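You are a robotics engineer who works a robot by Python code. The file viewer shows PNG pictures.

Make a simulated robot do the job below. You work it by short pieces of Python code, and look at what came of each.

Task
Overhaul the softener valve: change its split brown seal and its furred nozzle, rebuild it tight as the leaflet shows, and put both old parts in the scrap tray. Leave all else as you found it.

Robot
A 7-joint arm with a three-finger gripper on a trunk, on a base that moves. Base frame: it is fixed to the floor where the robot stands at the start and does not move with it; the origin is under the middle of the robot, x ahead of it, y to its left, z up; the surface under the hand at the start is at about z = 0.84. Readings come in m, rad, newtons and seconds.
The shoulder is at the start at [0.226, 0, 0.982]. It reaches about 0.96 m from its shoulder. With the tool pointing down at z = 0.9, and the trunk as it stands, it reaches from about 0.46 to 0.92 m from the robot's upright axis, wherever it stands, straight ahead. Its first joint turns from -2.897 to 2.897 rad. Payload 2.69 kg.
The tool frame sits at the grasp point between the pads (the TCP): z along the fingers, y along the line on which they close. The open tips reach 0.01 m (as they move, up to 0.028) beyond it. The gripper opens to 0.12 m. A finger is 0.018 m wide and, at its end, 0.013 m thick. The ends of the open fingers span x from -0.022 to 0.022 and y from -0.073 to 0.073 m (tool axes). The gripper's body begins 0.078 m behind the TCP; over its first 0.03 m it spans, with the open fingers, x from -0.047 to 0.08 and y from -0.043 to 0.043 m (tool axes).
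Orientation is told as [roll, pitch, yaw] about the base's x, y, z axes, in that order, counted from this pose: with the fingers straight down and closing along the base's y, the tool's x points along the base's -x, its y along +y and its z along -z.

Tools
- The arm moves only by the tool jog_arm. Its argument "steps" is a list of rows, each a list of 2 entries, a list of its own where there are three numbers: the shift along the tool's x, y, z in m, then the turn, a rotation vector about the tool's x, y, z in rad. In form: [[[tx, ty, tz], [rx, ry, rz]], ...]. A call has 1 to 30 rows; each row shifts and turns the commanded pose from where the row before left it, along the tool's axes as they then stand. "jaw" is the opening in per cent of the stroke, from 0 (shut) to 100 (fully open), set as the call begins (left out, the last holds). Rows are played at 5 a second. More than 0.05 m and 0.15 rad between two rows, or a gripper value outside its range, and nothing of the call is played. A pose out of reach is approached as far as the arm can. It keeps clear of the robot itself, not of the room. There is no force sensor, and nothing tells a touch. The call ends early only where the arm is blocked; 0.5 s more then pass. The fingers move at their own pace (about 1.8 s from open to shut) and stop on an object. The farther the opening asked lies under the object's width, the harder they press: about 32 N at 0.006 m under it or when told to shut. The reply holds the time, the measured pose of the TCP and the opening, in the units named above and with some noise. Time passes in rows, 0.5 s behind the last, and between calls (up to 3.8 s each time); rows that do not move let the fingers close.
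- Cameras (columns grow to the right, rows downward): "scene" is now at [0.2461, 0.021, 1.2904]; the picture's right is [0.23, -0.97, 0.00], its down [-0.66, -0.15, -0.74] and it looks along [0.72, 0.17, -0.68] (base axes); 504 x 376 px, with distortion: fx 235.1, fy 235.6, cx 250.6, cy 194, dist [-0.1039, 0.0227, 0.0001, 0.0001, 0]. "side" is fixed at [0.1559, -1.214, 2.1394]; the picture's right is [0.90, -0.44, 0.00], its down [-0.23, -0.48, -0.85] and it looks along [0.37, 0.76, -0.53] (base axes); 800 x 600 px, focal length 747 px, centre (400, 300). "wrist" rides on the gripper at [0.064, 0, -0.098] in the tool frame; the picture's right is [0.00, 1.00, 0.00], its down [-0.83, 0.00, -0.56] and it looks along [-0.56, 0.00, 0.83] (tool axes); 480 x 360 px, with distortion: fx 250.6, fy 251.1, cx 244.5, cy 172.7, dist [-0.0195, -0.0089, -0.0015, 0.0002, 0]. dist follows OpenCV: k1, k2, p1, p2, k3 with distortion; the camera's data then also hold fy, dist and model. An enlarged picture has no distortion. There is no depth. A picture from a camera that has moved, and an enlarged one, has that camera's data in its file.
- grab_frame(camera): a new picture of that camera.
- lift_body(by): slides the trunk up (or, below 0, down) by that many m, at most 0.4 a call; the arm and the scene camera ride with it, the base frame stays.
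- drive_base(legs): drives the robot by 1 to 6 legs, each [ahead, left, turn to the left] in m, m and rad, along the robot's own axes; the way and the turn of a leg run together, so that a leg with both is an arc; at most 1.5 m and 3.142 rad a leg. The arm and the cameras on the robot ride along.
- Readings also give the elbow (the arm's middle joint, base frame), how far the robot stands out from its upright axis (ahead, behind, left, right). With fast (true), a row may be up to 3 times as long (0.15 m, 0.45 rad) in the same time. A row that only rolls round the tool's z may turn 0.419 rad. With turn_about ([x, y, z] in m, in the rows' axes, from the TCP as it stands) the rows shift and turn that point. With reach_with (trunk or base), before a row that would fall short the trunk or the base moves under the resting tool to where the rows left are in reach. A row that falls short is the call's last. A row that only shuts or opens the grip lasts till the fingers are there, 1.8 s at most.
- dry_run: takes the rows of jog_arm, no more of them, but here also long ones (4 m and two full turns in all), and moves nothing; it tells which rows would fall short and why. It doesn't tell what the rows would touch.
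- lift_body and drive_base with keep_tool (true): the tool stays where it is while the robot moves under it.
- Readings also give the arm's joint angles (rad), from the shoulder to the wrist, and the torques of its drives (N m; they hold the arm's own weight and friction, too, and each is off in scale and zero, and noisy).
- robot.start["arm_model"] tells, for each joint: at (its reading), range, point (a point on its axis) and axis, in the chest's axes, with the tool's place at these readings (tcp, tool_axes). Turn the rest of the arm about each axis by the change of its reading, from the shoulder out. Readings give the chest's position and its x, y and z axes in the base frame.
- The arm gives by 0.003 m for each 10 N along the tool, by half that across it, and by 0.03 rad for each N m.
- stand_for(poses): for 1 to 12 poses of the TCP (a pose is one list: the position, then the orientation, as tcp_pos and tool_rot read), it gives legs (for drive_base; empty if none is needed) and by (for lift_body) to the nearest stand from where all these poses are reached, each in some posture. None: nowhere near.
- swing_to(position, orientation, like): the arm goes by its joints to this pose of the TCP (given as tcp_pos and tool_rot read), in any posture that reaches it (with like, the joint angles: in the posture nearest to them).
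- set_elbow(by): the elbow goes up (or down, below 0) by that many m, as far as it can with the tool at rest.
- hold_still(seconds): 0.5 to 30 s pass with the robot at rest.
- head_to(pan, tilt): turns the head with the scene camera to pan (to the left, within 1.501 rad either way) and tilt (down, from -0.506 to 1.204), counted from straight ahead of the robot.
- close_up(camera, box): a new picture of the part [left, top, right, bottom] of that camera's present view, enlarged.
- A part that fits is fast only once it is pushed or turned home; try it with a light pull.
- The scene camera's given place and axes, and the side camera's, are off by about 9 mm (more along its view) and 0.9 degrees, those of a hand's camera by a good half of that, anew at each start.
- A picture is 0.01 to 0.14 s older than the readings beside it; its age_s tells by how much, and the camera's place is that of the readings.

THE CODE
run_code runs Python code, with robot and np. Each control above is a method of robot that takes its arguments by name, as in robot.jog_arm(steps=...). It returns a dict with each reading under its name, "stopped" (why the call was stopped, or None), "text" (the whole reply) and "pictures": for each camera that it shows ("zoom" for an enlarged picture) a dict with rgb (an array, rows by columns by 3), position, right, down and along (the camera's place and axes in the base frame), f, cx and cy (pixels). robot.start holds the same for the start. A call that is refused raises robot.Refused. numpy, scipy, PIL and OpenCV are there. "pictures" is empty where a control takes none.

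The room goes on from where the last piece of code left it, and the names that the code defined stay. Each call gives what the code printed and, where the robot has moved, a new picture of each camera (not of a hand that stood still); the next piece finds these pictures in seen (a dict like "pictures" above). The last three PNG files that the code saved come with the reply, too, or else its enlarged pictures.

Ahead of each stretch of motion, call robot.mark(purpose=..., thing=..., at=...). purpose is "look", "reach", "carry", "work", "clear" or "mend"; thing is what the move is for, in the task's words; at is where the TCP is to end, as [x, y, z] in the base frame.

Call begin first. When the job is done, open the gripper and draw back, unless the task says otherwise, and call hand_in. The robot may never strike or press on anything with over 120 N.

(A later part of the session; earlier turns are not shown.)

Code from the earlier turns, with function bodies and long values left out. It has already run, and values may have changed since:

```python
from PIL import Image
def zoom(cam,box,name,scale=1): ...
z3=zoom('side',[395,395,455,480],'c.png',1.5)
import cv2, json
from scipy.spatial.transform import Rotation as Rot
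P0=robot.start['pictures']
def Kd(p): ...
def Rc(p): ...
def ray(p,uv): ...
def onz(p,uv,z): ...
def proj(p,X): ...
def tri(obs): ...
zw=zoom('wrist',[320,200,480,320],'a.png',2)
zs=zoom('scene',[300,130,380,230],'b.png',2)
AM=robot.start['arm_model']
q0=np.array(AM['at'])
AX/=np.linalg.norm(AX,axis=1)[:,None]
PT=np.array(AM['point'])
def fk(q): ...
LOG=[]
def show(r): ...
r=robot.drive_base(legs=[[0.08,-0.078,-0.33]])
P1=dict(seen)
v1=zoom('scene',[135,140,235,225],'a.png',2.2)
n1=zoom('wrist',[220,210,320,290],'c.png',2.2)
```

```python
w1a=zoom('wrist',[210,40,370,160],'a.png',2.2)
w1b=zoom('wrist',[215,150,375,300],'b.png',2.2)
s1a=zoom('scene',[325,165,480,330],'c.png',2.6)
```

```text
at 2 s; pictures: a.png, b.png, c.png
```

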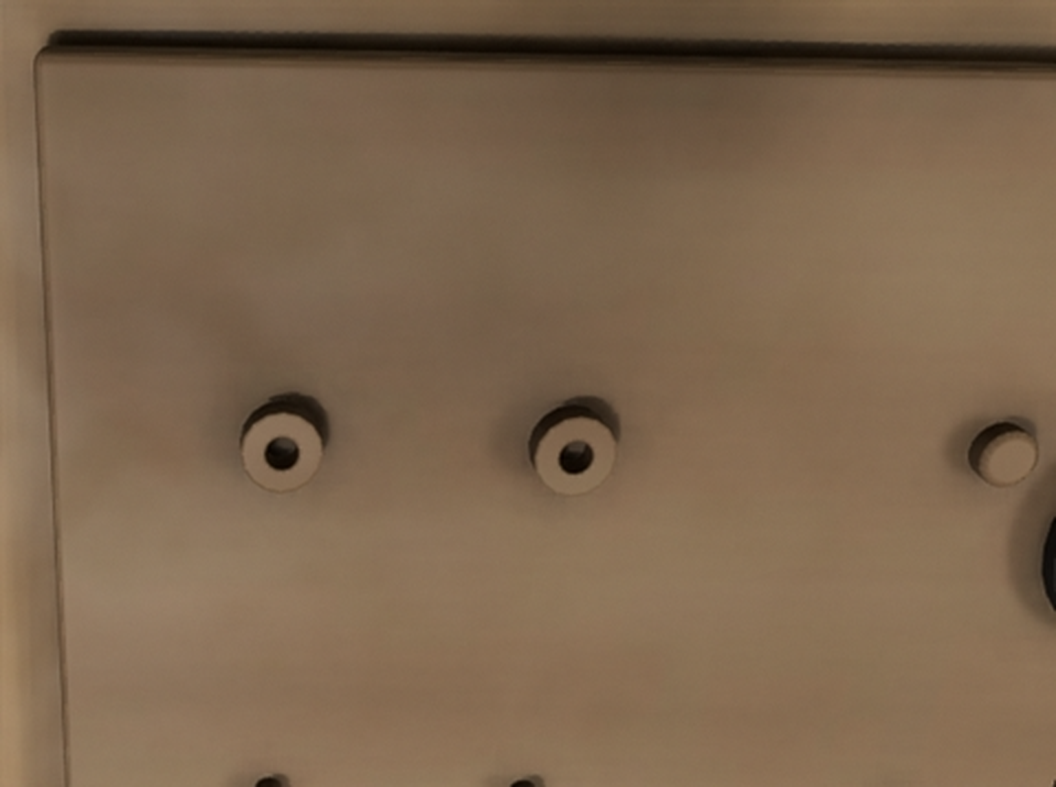

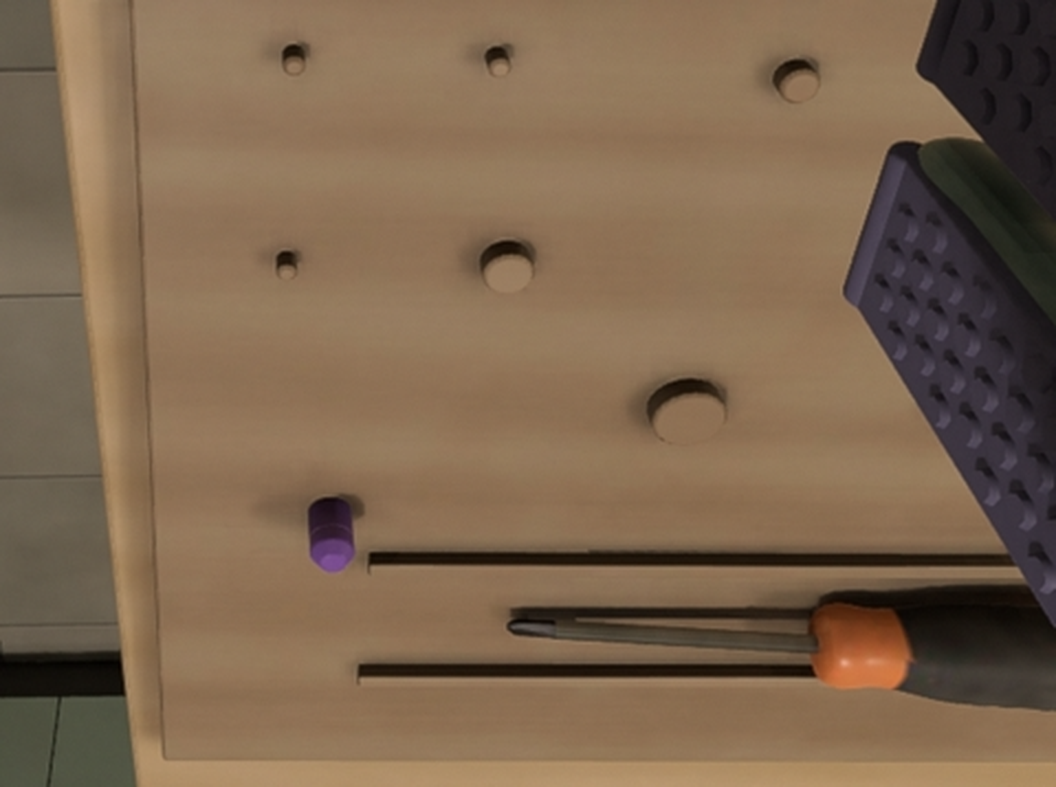

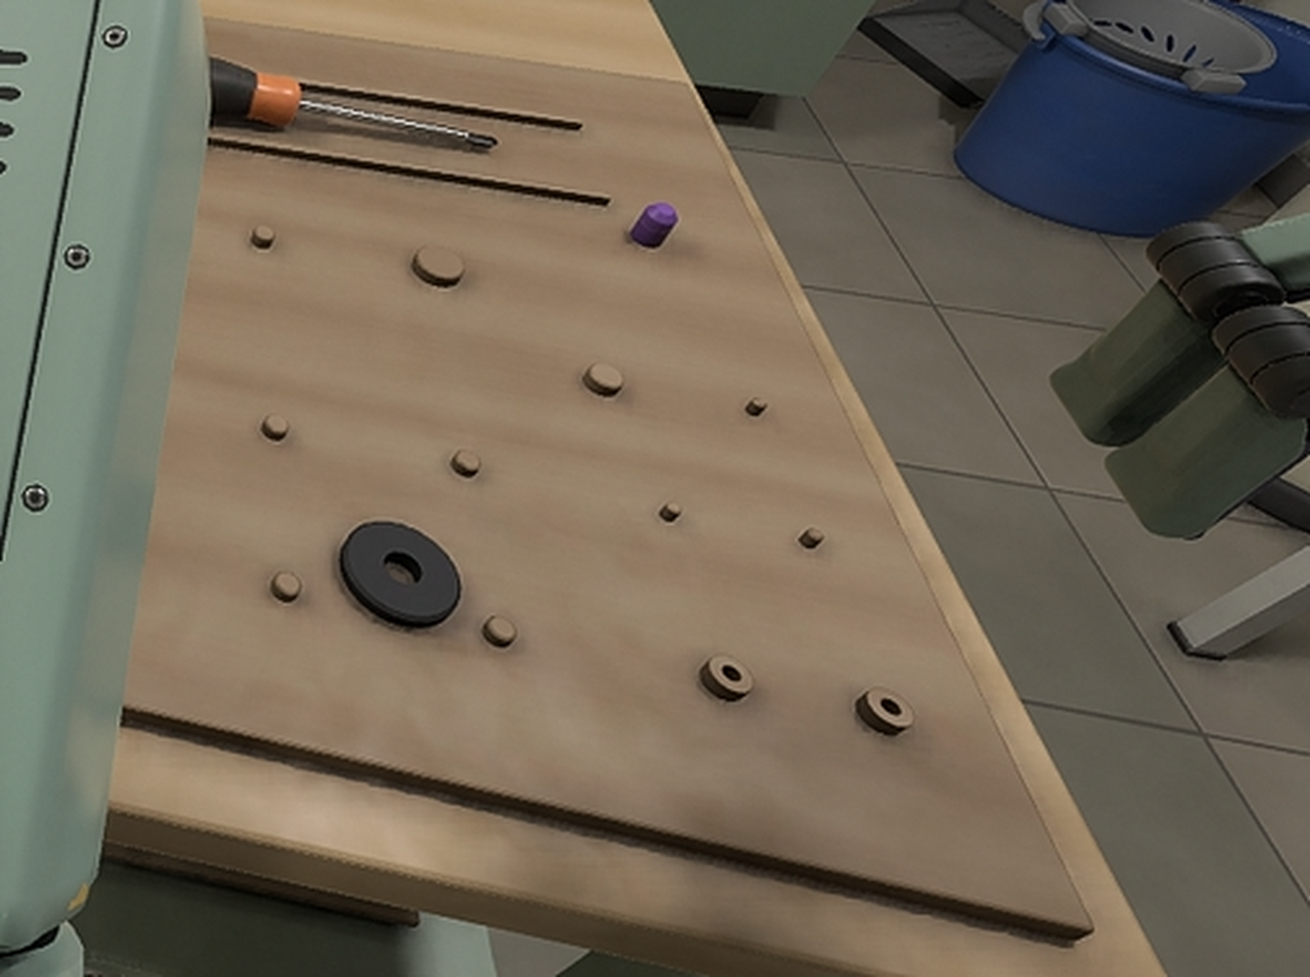

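```python
from scipy.optimize import least_squares
R0=np.diag([-1.,1,-1])
def Rt(rpy): return Rot.from_euler('xyz',rpy).as_matrix()@R0
for rr,pp in ((robot.start,P0),(LOG[0],P1)):
    R=Rt(rr['tool_rot']);print(R.T@(pp['wrist']['position']-np.array(rr['tcp_pos'])),(R.T@Rc(pp['wrist'])).ravel())
print(w1a['position'],w1b['position'],n1['position'],P1['wrist']['position'])
print(v1['position'],s1a['position'],P1['scene']['position'])
def withpose(z,p):
    z=dict(z);z.update({k:p[k] for k in('position','right','down','along')});return z
w0a=withpose(robot.close_up(camera='wrist',box=[0,0,240,180])['pictures']['zoom'],P0['wrist'])
w0b=withpose(robot.close_up(camera='wrist',box=[60,160,300,340])['pictures']['zoom'],P0['wrist'])
s0a=withpose(robot.close_up(camera='scene',box=[350,150,504,330])['pictures']['zoom'],P0['scene'])
sd0=robot.close_up(camera='side',box=[330,490,610,600])['pictures']['zoom']
OBS=[]  # cam, frame id, picture, name, uv
def add(cam,fid,p,sc,**kw):
    for n,uv in kw.items(): OBS.append((cam,fid,{k:v for k,v in p.items() if k!='rgb'},n,((uv[0]+0.5)/sc-0.5,(uv[1]+0.5)/sc-0.5)))
add('wrist','w0',w0a,2.2,h1=(71,199),h2=(309,279),p1=(637,386),p2=(926,482),q1=(605,636),q2=(860,709),s1=(117,479),s2=(324,539),s3=(147,681))
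add('wrist','w0',w0b,2.2,med=(283,219),sm=(518,273),big=(812,345),q3=(830,78),matFL=(857,629),tip=(146,379))
add('wrist','w1',w1a,2.2,h1=(281,453),h2=(576,457),p1=(1007,459))
add('wrist','w1',w1b,2.2,s1=(293,66),s2=(498,68),s3=(286,271),q1=(799,86),scr=(508,272),med=(688,418),tip=(507,627),matFR=(164,758),noz=(333,559))
add('scene','s1',s1a,2.6,h1=(890,706),h2=(731,672),p1=(501,628),p2=(286,583),q1=(467,460),q2=(275,424),s1=(815,535),s2=(673,509),s3=(759,404),scr=(605,376),med=(439,263),sm=(262,234),noz=(664,209),tip=(497,143))
add('scene','s0',s0a,2.2,big=(624,279),sm=(846,355),q4=(527,379),q3=(685,442),q2=(864,513),q1=(1065,592),p4=(509,480),p3=(682,556),p2=(879,642),matFL=(505,91))
add('side','d',sd0,1.5,big=(597,724),q4=(354,684),q3=(374,810),p3=(218,827),matFL=(922,559))
add('wrist','w0',zw,2,blkFR=(347,455),pltFR=(165,345))
add('scene','s0',zs,2,blkFR=(525,372),pltFR=(558,452))
add('scene','s1',v1,2.2,blkFR=(905,414),blkNR=(756,603),blkNL=(161,420),pltFR=(1008,498),pltNL=(87,604),rod=(373,124),cap=(728,342))
add('side','d',z3,1.5,blkFR=(733,838),blkNR=(368,829),blkNL=(391,268),rod=(558,168),cap=(552,596),pltNL=(272,370))
add('side','d',sd0,1.5,pltFR=(514,446))
CAL={'wrist':np.zeros(6),'scene':np.zeros(6),'side':np.zeros(6)}
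def corr(p,d,e=None):
    R=Rc(p);o=np.array(p['position'])+R@d[:3];R=R@Rot.from_rotvec(d[3:]).as_matrix()
    if e is not None: o=o+e[:3];R=Rot.from_rotvec(e[3:]).as_matrix()@R
    q=dict(p);q.update(position=o,right=R[:,0],down=R[:,1],along=R[:,2]);return q
def C(cam,p): return corr(p,CAL[cam])
PTS={}
def nrm(p,uv):
    K,d=Kd(p);return cv2.undistortPointsIter(np.array([[uv]],float),K,d,None,None,(3,50,1e-9))[0,0]
def BA(extra=None,verbose=True):
    names=sorted({o[3] for o in OBS if len({x[1] for x in OBS if x[3]==o[3]})>1})
    obs=[o for o in OBS if o[3] in names]
    fids=sorted({o[1] for o in obs if o[0]!='side'})
    X0=[PTS[n] if n in PTS else tri([(C(o[0],o[2]),o[4]) for o in obs if o[3]==n])[0] for n in names]
    cams=['wrist','scene','side']
    x0=np.r_[np.concatenate([CAL[c] for c in cams]),np.zeros(6*len(fids)),np.ravel(X0)]
    N=np.array([nrm(o[2],o[4]) for o in obs]);F=np.array([o[2]['f'] for o in obs])
    Rs=np.array([Rc(o[2]) for o in obs]);Os=np.array([o[2]['position'] for o in obs])
    ci=np.array([cams.index(o[0]) for o in obs]);fi=np.array([fids.index(o[1]) if o[0]!='side' else len(fids) for o in obs]);pi=np.array([names.index(o[3]) for o in obs])
    sig=np.array([[.004]*3+[.007]*3,[.007]*3+[.012]*3,[.007]*3+[.012]*3])
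    def res(x,full=False):
        cal=x[:18].reshape(3,6);E=np.vstack([x[18:18+6*len(fids)].reshape(-1,6),np.zeros(6)]);X=x[18+6*len(fids):].reshape(-1,3)
        o=Os+np.einsum('nij,nj->ni',Rs,cal[ci,:3])+E[fi,:3]
        R=Rot.from_rotvec(E[:,3:]).as_matrix()[fi]@Rs@Rot.from_rotvec(cal[:,3:]).as_matrix()[ci]
        Xc=np.einsum('nji,nj->ni',R,X[pi]-o)
        e=(Xc[:,:2]/Xc[:,2:]-N)*F[:,None]
        if full: return e
        out=[(e/0.8).ravel(),(cal/sig).ravel(),(E[:-1]/np.array([SP]*3+[SR]*3)).ravel()]
        if extra: out.append(np.array(extra(dict(zip(names,X)),cal)))
        return np.concatenate(out)
    so=least_squares(res,x0,x_scale=0.001,loss='soft_l1',f_scale=2)
    x=so.x
    for i,c in enumerate(cams): CAL[c]=x[6*i:6*i+6]
    PTS.update(dict(zip(names,x[18+6*len(fids):].reshape(-1,3))))
    global FE;FE=dict(zip(fids,x[18:18+6*len(fids)].reshape(-1,6)))
    cov=np.linalg.inv(so.jac.T@so.jac);sd_=np.sqrt(np.diag(cov))
    e=res(x,True)
    if verbose:
        for i,c in enumerate(cams): print(c,CAL[c]*1000,'+-',np.round(sd_[6*i:6*i+6]*1000,1))
        print('rms px',np.sqrt((e**2).mean()),[(o[1],o[3],np.round(k,1)) for o,k in zip(obs,e) if np.abs(k).max()>2.2])
        if verbose>1:
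            for n,s_ in zip(names,sd_[18+6*len(fids):].reshape(-1,3)): print(n,PTS[n],np.round(s_*1000,1))
SP=0.0005;SR=0.001
BA(verbose=2)
```

```text
[ 0.0625 -0.0005 -0.0983] [ 0.0043 -0.8316 -0.5553  1.      0.0029  0.0034 -0.0012 -0.5553  0.8316]
[ 0.0641 -0.0002 -0.0997] [ 0.0051 -0.8317 -0.5551  1.      0.004   0.0032 -0.0004 -0.5552  0.8318]
[ 0.3552 -0.5487  1.1357] [ 0.3552 -0.5487  1.1357] [ 0.3552 -0.5487  1.1357] [ 0.3552 -0.5487  1.1357]
[ 0.3058 -0.1479  1.2905] [ 0.3058 -0.1479  1.2905] [ 0.3058 -0.1479  1.2905]
wrist [ 5.1883  0.7048  1.7594  7.447  -0.2126  1.3905] +- [3.  3.1 3.7 5.1 3.6 3.8]
scene [10.7495  7.4545 -7.6118  8.8698  6.8558 -2.5854] +- [3.1 3.7 3.3 5.3 4.1 3.3]
side [-2.3423 -1.0497 -5.2427  6.4001 -4.8725  4.2363] +- [6.2 5.4 6.3 3.3 4.3 5.3]
rms px 0.2957847075331745 []
big [ 0.7315 -0.3371  0.8631] [4.7 4.1 4.4]
blkFR [ 0.7674 -0.1299  0.9067] [4.8 4.5 4.4]
blkNL [0.783  0.0688 0.9074] [5.3 5.2 4.8]
blkNR [ 0.6976 -0.0928  0.9066] [4.6 4.3 4.4]
cap [ 0.7437 -0.0897  0.9526] [4.7 4.5 4.3]
h1 [ 0.4493 -0.5654  0.8652] [3.8 3.4 4.2]
h2 [ 0.466  -0.5182  0.8651] [3.8 3.3 4.1]
matFL [ 0.9384 -0.3162  0.8563] [5.7 5.  4.9]
med [ 0.6684 -0.5162  0.8631] [4.9 4.  4.3]
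noz [ 0.6787 -0.6292  0.8772] [5.2 4.3 4.4]
p1 [ 0.4912 -0.4478  0.8619] [3.9 3.3 4.2]
p2 [ 0.5157 -0.3766  0.8628] [3.9 3.4 4.3]
p3 [ 0.5419 -0.3074  0.8608] [3.9 3.5 4.2]
pltFR [ 0.7868 -0.1562  0.8574] [5.  4.5 4.6]
pltNL [0.7658 0.0993 0.8581] [5.5 5.5 5.2]
q1 [ 0.5616 -0.4729  0.8623] [4.2 3.6 4.2]
q2 [ 0.5857 -0.4018  0.8627] [4.3 3.6 4.4]
q3 [ 0.6122 -0.332   0.8613] [4.2 3.7 4.2]
q4 [ 0.6373 -0.2613  0.861 ] [4.3 3.9 4.3]
rod [ 0.788  -0.0059  0.9923] [5.  4.8 4.4]
s1 [ 0.5151 -0.589   0.8639] [4.2 3.6 4.2]
s2 [ 0.5321 -0.542   0.863 ] [4.2 3.6 4.2]
s3 [ 0.5759 -0.6106  0.8639] [4.6 3.9 4.2]
scr [ 0.5963 -0.5541  0.8634] [4.6 3.8 4.3]
sm [ 0.6948 -0.4408  0.8628] [5.  4.1 4.6]
tip [ 0.7471 -0.5885  0.8646] [5.5 4.4 4.5]
at 2 s; pictures: 030_zoom.png, 031_zoom.png, 032_zoom.png
```

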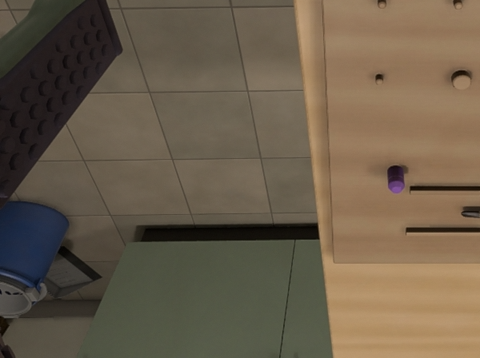

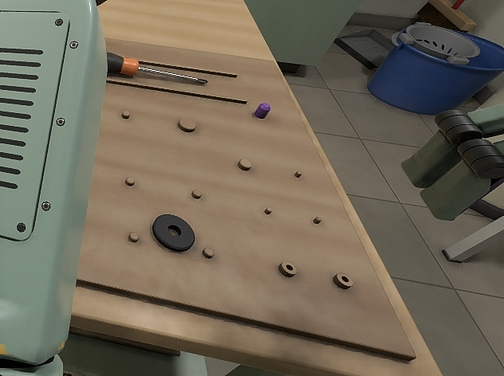

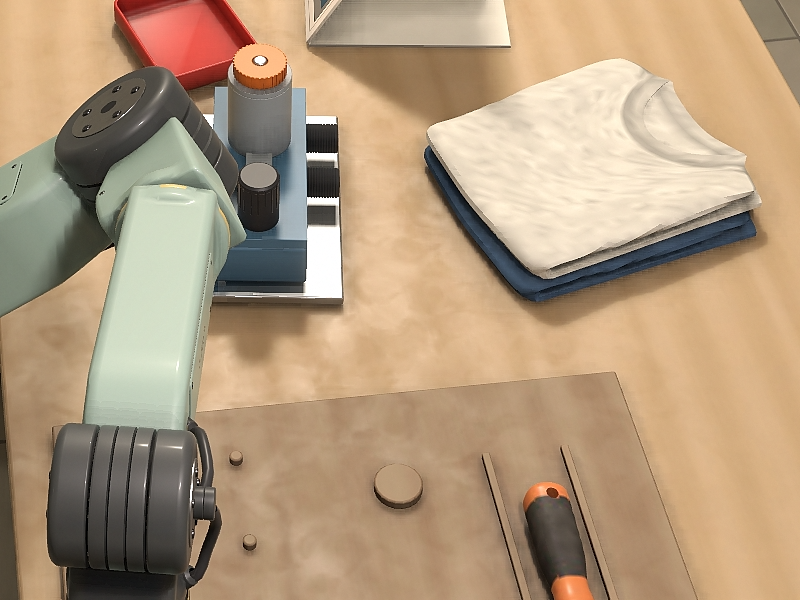

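```python
from scipy.spatial.transform import Slerp
def Ry(yaw,pitch=0,roll=0): return Rt([roll,pitch,yaw])
ST={'p':np.array([0.416,-0.5694,1.0365]),'R':Ry(-0.3285),'jaw':100,'r':LOG[0]}
def rpy(R): return Rot.from_matrix(R@R0).as_euler('xyz')
def rows_from(poses,p=None,R=None):
    p=ST['p'] if p is None else p;R=ST['R'] if R is None else R;out=[]
    for p2,R2 in poses:
        out.append([[float(x) for x in R.T@(p2-p)],[float(x) for x in Rot.from_matrix(R.T@R2).as_rotvec()]]);p,R=p2,R2
    return out
def plan(wps,v=0.045,wv=0.14,blend=0.03,ease=True):
    """wps: list of (pos,R[,v]); rounded polyline, sampled at row rate"""
    P=[ST['p']]+[np.array(w[0],float) for w in wps];RR=[ST['R']]+[w[1] for w in wps];V=[w[2] if len(w)>2 else v for w in wps]
    T=[0]
    for i in range(len(wps)):
        T.append(T[-1]+max(np.linalg.norm(P[i+1]-P[i])/V[i],Rot.from_matrix(RR[i].T@RR[i+1]).magnitude()/wv,1e-3))
    T=np.array(T);sl=Slerp(T,Rot.from_matrix(RR));P=np.array(P)
    def pos(t):
        for i in range(1,len(T)-1):
            l0=np.linalg.norm(P[i]-P[i-1]);l1=np.linalg.norm(P[i+1]-P[i])
            b=min(blend,l0*0.45,l1*0.45)
            if b<1e-4: continue
            ta=T[i]-(T[i]-T[i-1])*b/l0;tb=T[i]+(T[i+1]-T[i])*b/l1
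            if ta<t<tb:
                u=(t-ta)/(T[i]-ta)/2 if t<T[i] else 0.5+(t-T[i])/(tb-T[i])/2
                A=P[i]+(P[i-1]-P[i])*b/l0;B=P[i]+(P[i+1]-P[i])*b/l1
                return (1-u)**2*A+2*u*(1-u)*P[i]+u*u*B
        return np.array([np.interp(t,T,P[:,k]) for k in range(3)])
    if ease and T[-1]>2:
        n=int(np.ceil(T[-1]+1));wts=np.r_[0.5,np.ones(n-2),0.5]
    else:
        n=max(1,int(np.ceil(T[-1]-1e-6)));wts=np.ones(n)
    ts=np.minimum(np.cumsum(wts)/wts.sum()*T[-1],T[-1])
    return [(pos(t),sl(t).as_matrix()) for t in ts]
def play(poses,jaw=None,quiet=False,**kw):
    r=None
    for i in range(0,len(poses),30):
        ch=poses[i:i+30];a=dict(steps=rows_from(ch),**kw)
        if jaw is not None and i==0: a['jaw']=float(jaw);ST['jaw']=jaw
        r=robot.jog_arm(**a);ST['p'],ST['R']=ch[-1];ST['r']=r;r['cmd']=(ST['p'].copy(),ST['R'].copy());LOG.append(r)
        if r['stopped']: print('STOPPED',r['text']);break
    if not quiet: rep(r)
    return r
def rep(r):
    pm,Rm=meas(r)
    print('t %.1f'%r['time_s'],'cmd',ST['p'],'yaw %.3f'%rpy(ST['R'])[2],'| tcp-cmd',np.round((np.array(r['tcp_pos'])-ST['p'])*1000,1),'cam-cmd',np.round((pm-ST['p'])*1000,1),'drot',np.round(Rot.from_matrix(Rm@ST['R'].T).as_rotvec()*1000,1),'w',r['gripper_width'])
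    print('   q',np.array(r['joint angles']),'tau',np.array(r['joint torques']))
CAMT=np.array([0.0638,-0.0002,-0.0985]);CAMR=Rt(LOG[0]['tool_rot']).T@Rc(P1['wrist'])
def meas(r):
    p=r['pictures'].get('wrist') if r.get('pictures') else None
    if p is None: return np.array(r['tcp_pos']),Rt(r['tool_rot'])
    R=Rc(p)@CAMR.T;R=Rot.from_matrix(R).as_matrix()
    return p['position']-R@CAMT,R
def go(wps,jaw=None,**kw): return play(plan(wps,**kw),jaw)
def dry(poses):
    r=robot.dry_run(steps=rows_from(poses)[:30]);print(r['text']);return r
def J(w): return w/0.12*100
tgt=np.r_[PTS['cap'][:2],1.05]
ps=plan([(tgt,Ry(-0.40))]);print(len(ps));d=dry(ps);print({k:v for k,v in d.items() if k!='text'})
```

```text
14
every row is in reach
{'stopped': None, 'every row is in reach': '', 'pictures': {}}
at 2 s; pictures: scene, wrist, side
```

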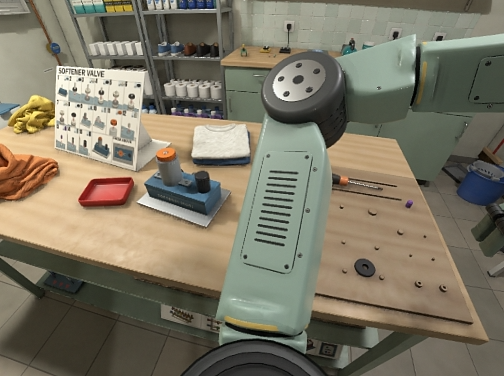

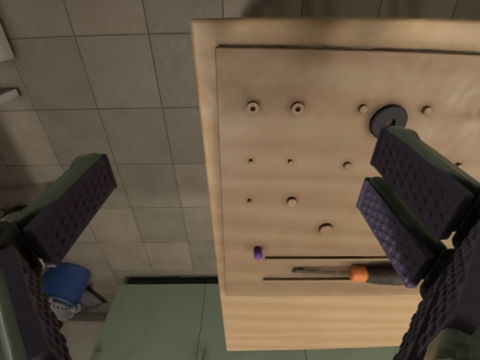

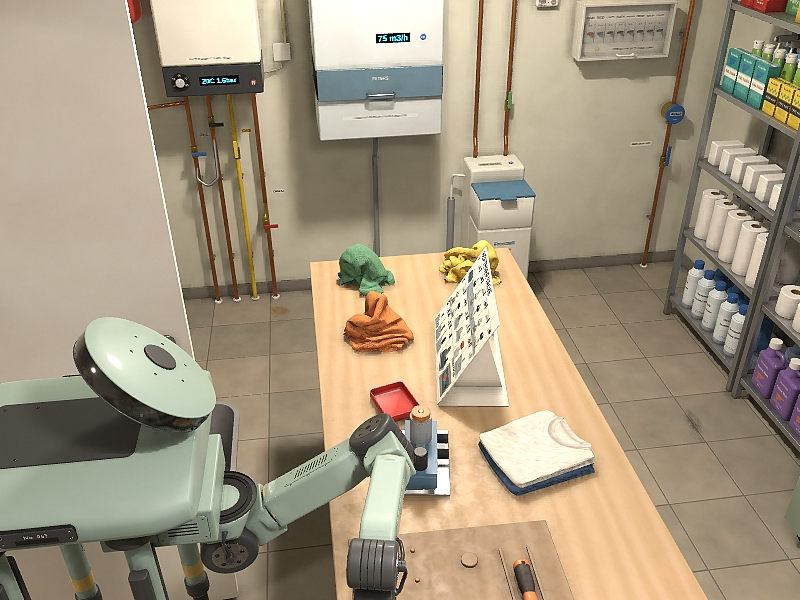

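```python
v2=zoom('scene',[150,160,210,205],'a.png',2.4)
t1=zoom('scene',[70,165,145,215],'b.png',1.6)
fL=zoom('wrist',[60,135,140,195],'f1.png',1.2)
fR=zoom('wrist',[330,115,450,215],'f2.png',1.2)
im=Image.new('RGB',(1152,432));im.paste(Image.open('f1.png'),(0,0));im.paste(Image.open('f2.png'),(576,0));im.save('c.png')
import os
for f in('f1.png','f2.png'): os.remove(f)
```

```text
at 2 s; pictures: a.png, b.png, c.png
```

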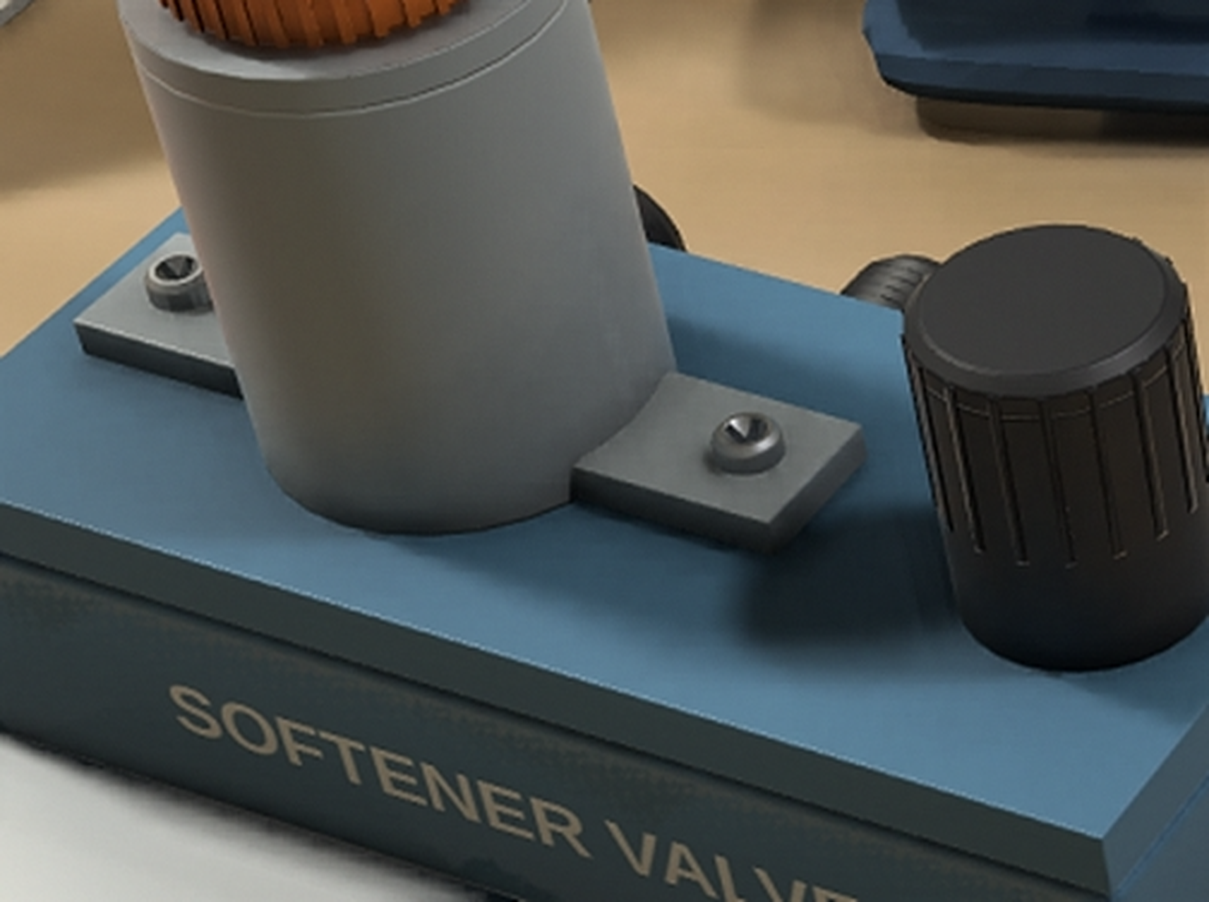

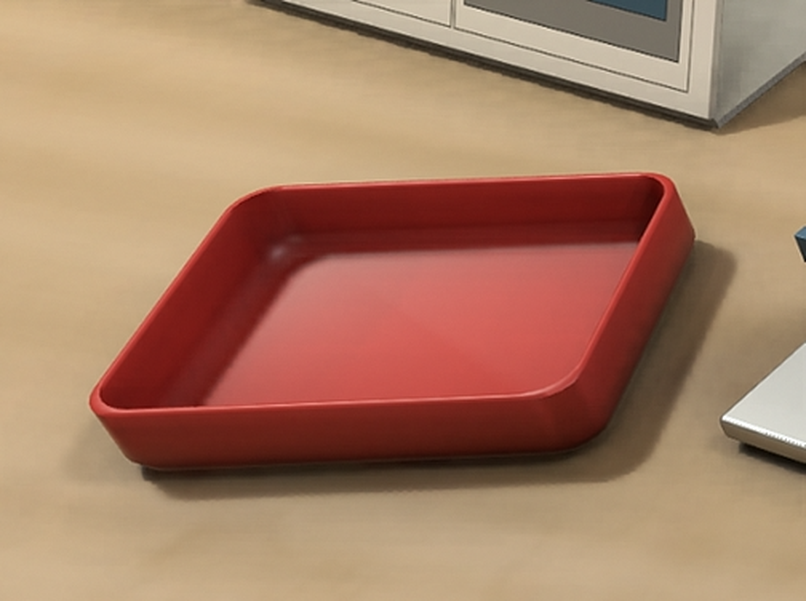

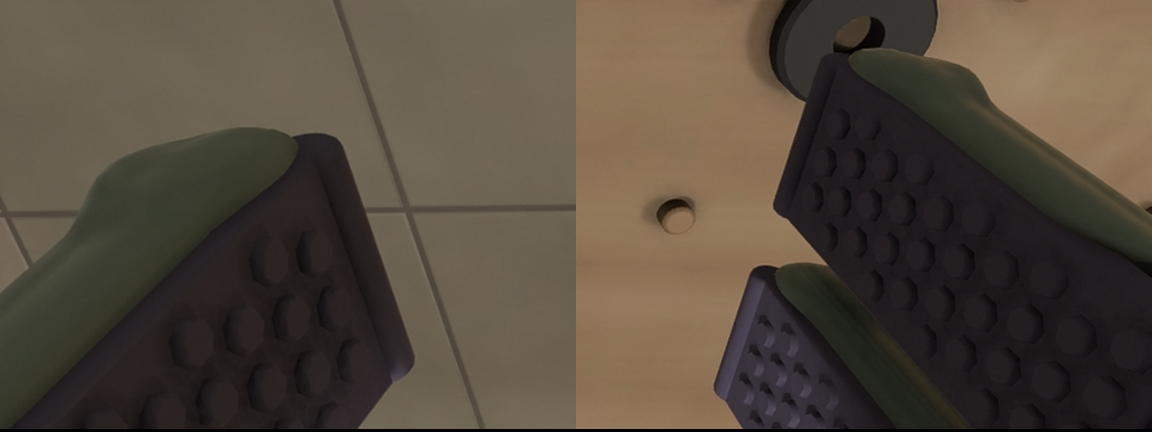

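```python
add('scene','s1',v2,2.4,scA=(747,430),scB=(175,269),tabANR=(771,523),tabAFR=(860,426),tabBNL=(74,320))
print('tray',[onz(C('scene',t1),(np.array(uv)/1.6),0.875) for uv in[(85,415),(250,185),(680,170),(570,392)]])
robot.mark(purpose='reach',thing='injector cap',at=tgt.tolist())
r=play(ps,jaw=J(0.052))
```

```text
tray [array([0.765 , 0.2559, 0.875 ]), array([0.8631, 0.2536, 0.875 ]), array([0.8588, 0.1296, 0.875 ]), array([0.7621, 0.132 , 0.875 ])]
t 4.8 cmd [ 0.7437 -0.0897  1.05  ] yaw -0.400 | tcp-cmd [-0.2 -0.8 -2. ] cam-cmd [-0.2 -0.8 -2. ] drot [-4.1  0.7 -7. ] w 0.0515
   q [-1.346  1.939  1.122  1.576  1.159  1.984  2.813] tau [ 0.11 17.94 -7.78 -2.83 -0.2  -0.15 -0.08]
at 5 s; pictures: scene, wrist, side
```

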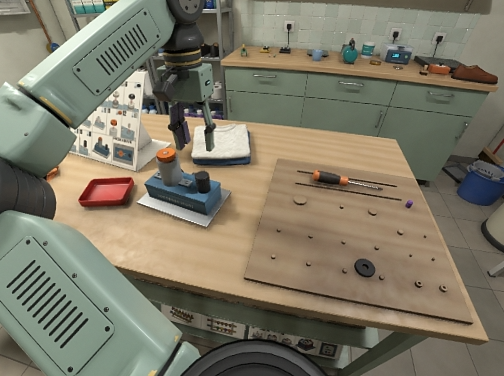

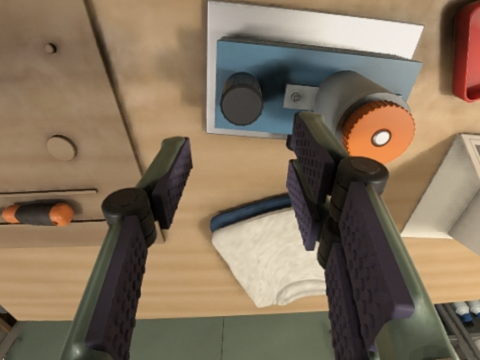

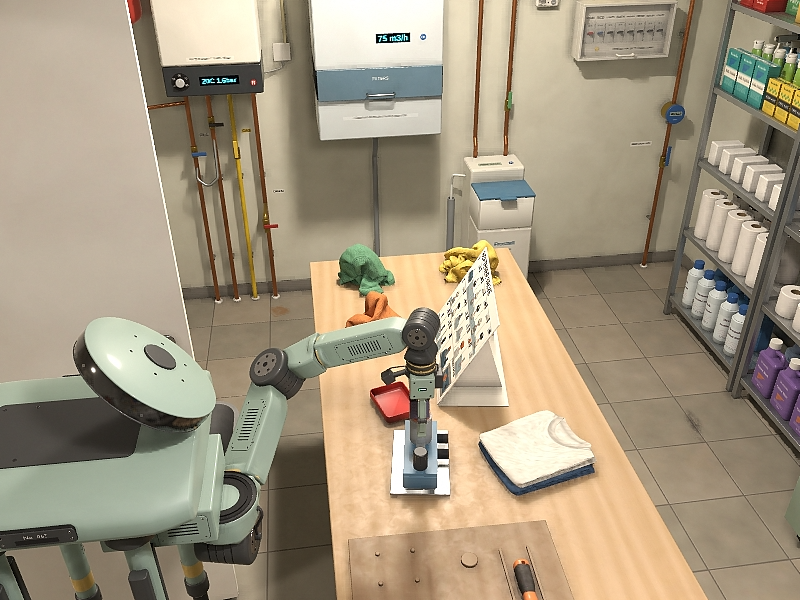

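```python
print(r['pictures'].keys(), r['text'])
def camtool(p):
    R=Rot.from_matrix(Rc(p)@CAMR.T).as_matrix();return p['position']-R@CAMT,R
for i in range(3):
    p=robot.grab_frame(camera='wrist')['pictures']['wrist'];a,R=camtool(p);print(p['position'],a-ST['p'],Rot.from_matrix(R@ST['R'].T).as_rotvec())
print(seen['wrist']['position'],seen['scene']['position'])
w2a=zoom('wrist',[195,0,435,180],'a.png',2.6)
w2b=zoom('wrist',[0,30,200,260],'b.png',2)
s2a=zoom('scene',[130,60,250,230],'c.png',2.6)
```

```text
dict_keys([]) time_s: 4.8
tcp_pos: [0.7435, -0.0905, 1.048]
tool_rot: [-0.004, -0.001, -0.407]
gripper_width: 0.0515
joint angles: [-1.346, 1.939, 1.122, 1.576, 1.159, 1.984, 2.813]
joint torques: [0.11, 17.94, -7.78, -2.83, -0.2, -0.15, -0.08]
elbow: [0.481, 0.1016, 1.1265]
joints allow a turn about the tool's z of: [0.175, -0.524]
trunk travel left (down, up): [-0.559, 0.054]
robot x, y, heading: [0.0684, -0.0897, -0.327]
stands out: [0.689, 0.306, 0.384, 0.306]
chest position: [0.1856, -0.13, 0.9818]
chest axes: [[0.9467, -0.322, 0.0001], [0.322, 0.9467, 0.0001], [-0.0001, 0.0, 1.0]]
head pan, tilt: [0.229, 0.745]
[ 0.6839 -0.0663  1.1475] [-0.0012 -0.0018 -0.0011] [-0.0028  0.0024 -0.0038]
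[ 0.6839 -0.0663  1.1475] [-0.0012 -0.0018 -0.0011] [-0.0028  0.0024 -0.0038]
[ 0.6839 -0.0663  1.1475] [-0.0012 -0.0018 -0.0011] [-0.0028  0.0024 -0.0038]
[ 0.6839 -0.0663  1.1475] [ 0.3061 -0.1489  1.2909]
at 5 s; pictures: a.png, b.png, c.png
```

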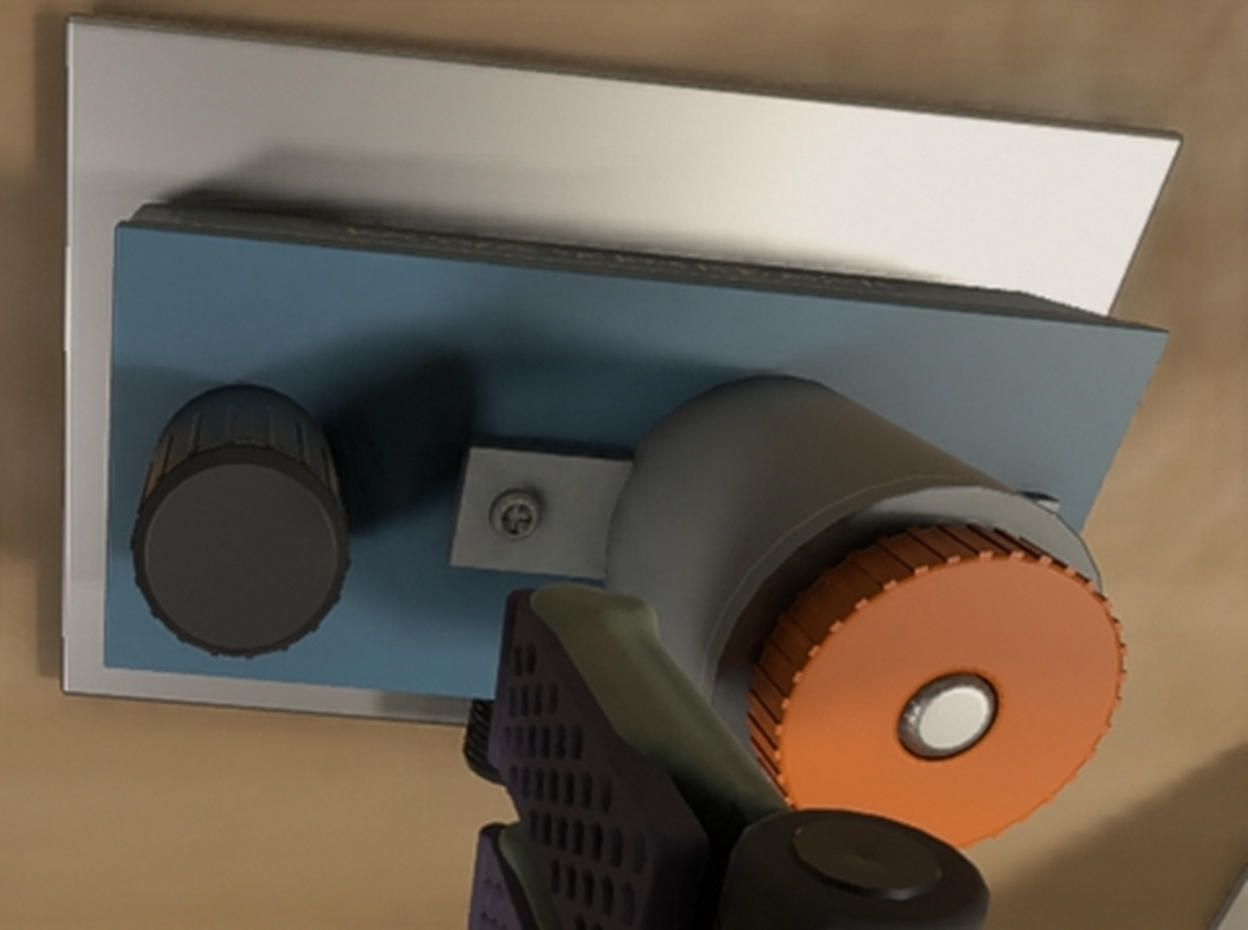

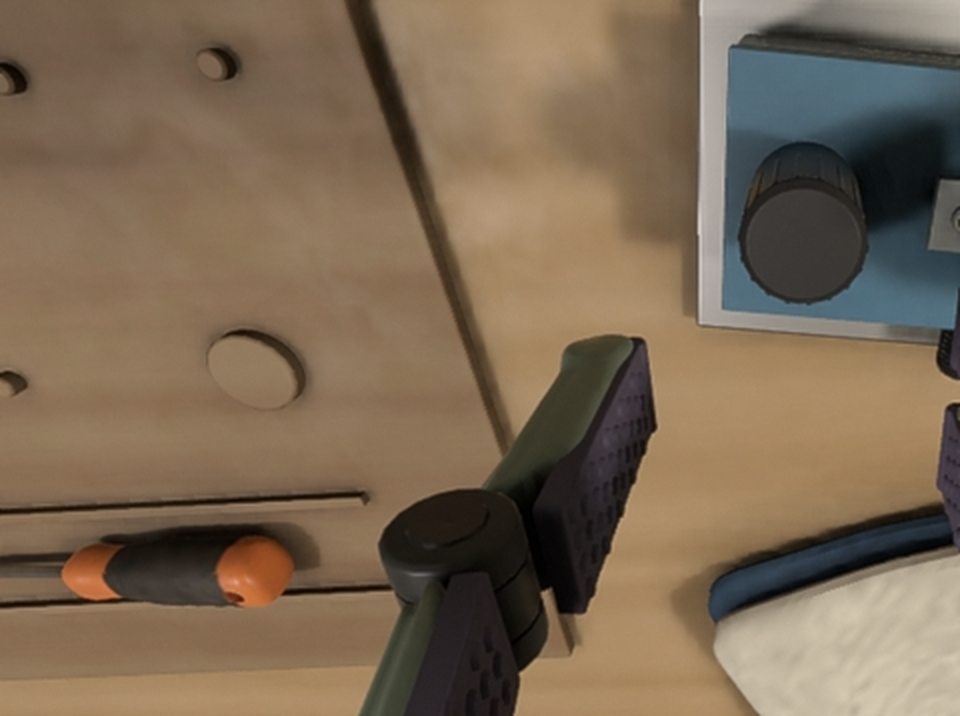

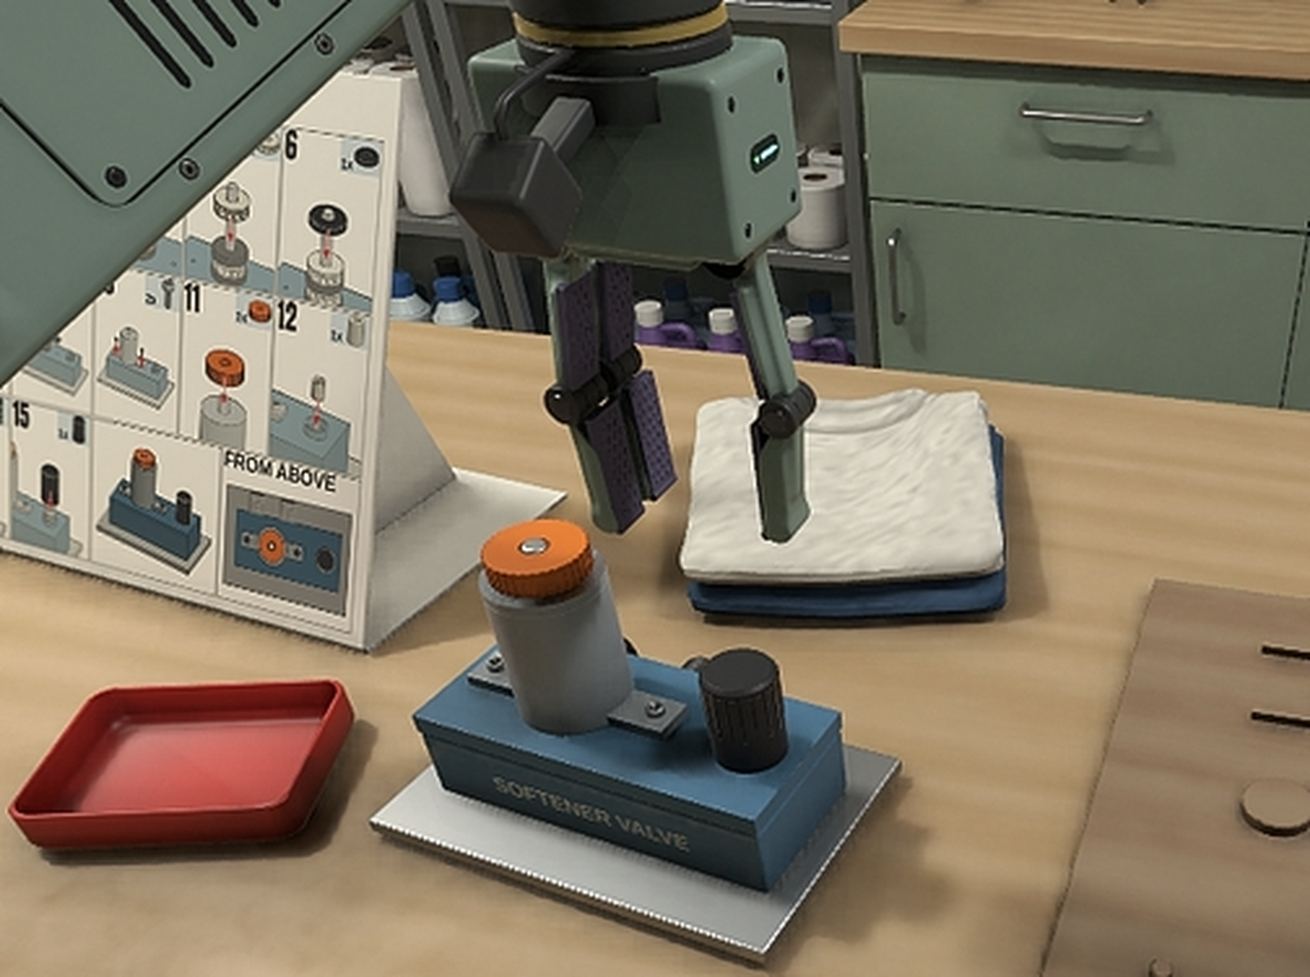

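```python
add('wrist','w2',w2a,2.6,blkNR=(119,225),blkNL=(1169,332),blkFR=(104,666),pltNL=(1181,139),pltFR=(63,691),cap=(241,555),rod=(954,718),scA=(516,517),tabANR=(470,448),tabAFR=(450,565))
add('wrist','w2',w2b,2,q4=(213,65),big=(252,372),matFL=(571,656))
add('scene','s2',s2a,2.6,blkNR=(755,823),blkNL=(413,717),blkFR=(840,712),pltFR=(900,762),pltNL=(371,822),rod=(534,545),cap=(740,673),scA=(655,708),matFL=(1155,580))
TOOLP=dict(position=CAMT,right=CAMR[:,0],down=CAMR[:,1],along=CAMR[:,2])
def intool(p,cal=None): return corr(withpose(p,TOOLP),CAL['wrist'] if cal is None else cal)
FING=[(fL,(335,140),(0.0085,-0.06,0.0095)),(fL,(414,365),(-0.0085,-0.06,0.0095)),(fR,(249,57),(0.0215,0.06,0.0095)),(fR,(200,210),(0.0045,0.06,0.0095)),(fR,(179,270),(-0.0045,0.06,0.0095)),(fR,(138,390),(-0.0215,0.06,0.0095))]
def fing():
    for p,uv,X in FING:
        o,v=ray(intool(p),np.array(uv)/1.2);print(np.round((o+v*(X[1]-o[1])/v[1])*1000,1),np.round((o+v*(X[2]-o[2])/v[2])*1000,1),np.array(X)*1000)
SP=0.0007;SR=0.002
BA(verbose=2);fing()
```

```text
wrist [4.1978 0.8427 2.4362 7.1168 2.8643 2.6285] +- [2.3 2.7 3.2 3.9 2.7 2.5]
scene [10.8916  6.3814 -7.6829  8.6155  6.0737 -1.2108] +- [2.5 3.5 3.  4.2 2.8 2.6]
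side [-7.1037 -1.0846 -6.9024  6.9569 -1.3231  4.5623] +- [5.6 5.  4.3 2.7 3.1 3.9]
rms px 0.30611370620501 []
big [ 0.7321 -0.3375  0.8634] [2.4 2.4 3.8]
blkFR [ 0.7687 -0.1301  0.907 ] [2.4 2.5 3.8]
blkNL [0.7851 0.0693 0.9073] [2.6 2.8 4. ]
blkNR [ 0.699  -0.0926  0.9067] [2.4 2.5 3.7]
cap [ 0.745  -0.0896  0.9528] [2.3 2.5 3.7]
h1 [ 0.45   -0.5656  0.8649] [2.3 2.5 3.7]
h2 [ 0.4667 -0.5185  0.8649] [2.3 2.5 3.7]
matFL [ 0.94   -0.3166  0.8562] [2.6 2.5 4.2]
med [ 0.6689 -0.5164  0.8633] [2.7 2.6 3.9]
noz [ 0.679  -0.6293  0.8772] [3.  2.8 4.1]
p1 [ 0.4919 -0.4481  0.8619] [2.4 2.4 3.7]
p2 [ 0.5164 -0.377   0.8627] [2.4 2.4 3.8]
p3 [ 0.5424 -0.3074  0.8612] [2.4 2.3 3.7]
pltFR [ 0.7878 -0.1564  0.8577] [2.5 2.5 3.9]
pltNL [0.7684 0.1    0.8576] [2.7 2.9 4. ]
q1 [ 0.5622 -0.4732  0.8624] [2.4 2.4 3.7]
q2 [ 0.5864 -0.4021  0.8627] [2.5 2.4 4. ]
q3 [ 0.6127 -0.3322  0.8617] [2.4 2.3 3.8]
q4 [ 0.638  -0.2618  0.8618] [2.4 2.4 3.8]
rod [ 0.7898 -0.0057  0.9926] [2.4 2.6 3.8]
s1 [ 0.5157 -0.5892  0.8637] [2.4 2.6 3.8]
s2 [ 0.5327 -0.5422  0.8628] [2.4 2.5 3.8]
s3 [ 0.5765 -0.6107  0.8637] [2.5 2.7 3.9]
scA [ 0.7684 -0.0458  0.9171] [2.5 2.6 3.8]
scr [ 0.5968 -0.5542  0.8634] [2.6 2.6 3.9]
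sm [ 0.6955 -0.4411  0.8629] [2.9 2.6 4.2]
tabAFR [ 0.7739 -0.0592  0.9124] [2.5 2.6 3.9]
tabANR [ 0.7549 -0.0494  0.9126] [2.4 2.6 3.8]
tip [ 0.7475 -0.5886  0.8646] [3.1 2.8 4.1]
[  4.6 -60.    5.2] [  2.3 -62.7   9.5] [  8.5 -60.    9.5]
[-14.  -60.    5.4] [-17.1 -62.5   9.5] [ -8.5 -60.    9.5]
[21.9 60.  -3.4] [16.4 67.7  9.5] [21.5 60.   9.5]
[ 5.1 60.  -3.7] [-2.9 67.9  9.5] [ 4.5 60.   9.5]
[-2.6 60.  -3.5] [-11.5  67.8   9.5] [-4.5 60.   9.5]
[-19.7  60.   -3.2] [-30.7  67.6   9.5] [-21.5  60.    9.5]
at 5 s; pictures: none, as the robot has not moved
```

```python
def multi(specs,name,cols=None):
    ps=[];ims=[]
    for cam,box,sc in specs:
        p=robot.close_up(camera=cam,box=[float(b) for b in box])['pictures']['zoom'];ps.append(p)
        im=Image.fromarray(p['rgb']);ims.append(im.resize((int(im.width*sc),int(im.height*sc)),Image.LANCZOS))
    W=sum(i.width for i in ims);H=max(i.height for i in ims);o=Image.new('RGB',(W,H));x=0
    for i in ims: o.paste(i,(x,0));x+=i.width
    o.save(name);return ps
gL,gR=multi([('wrist',[150,120,230,180],1.5),('wrist',[260,105,340,205],1.5)],'a.png')
s2b=zoom('scene',[160,110,225,160],'b.png',2)
d2=zoom('side',[395,385,455,445],'c.png',1.2)
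```

```text
at 5 s; pictures: a.png, b.png, c.png
```

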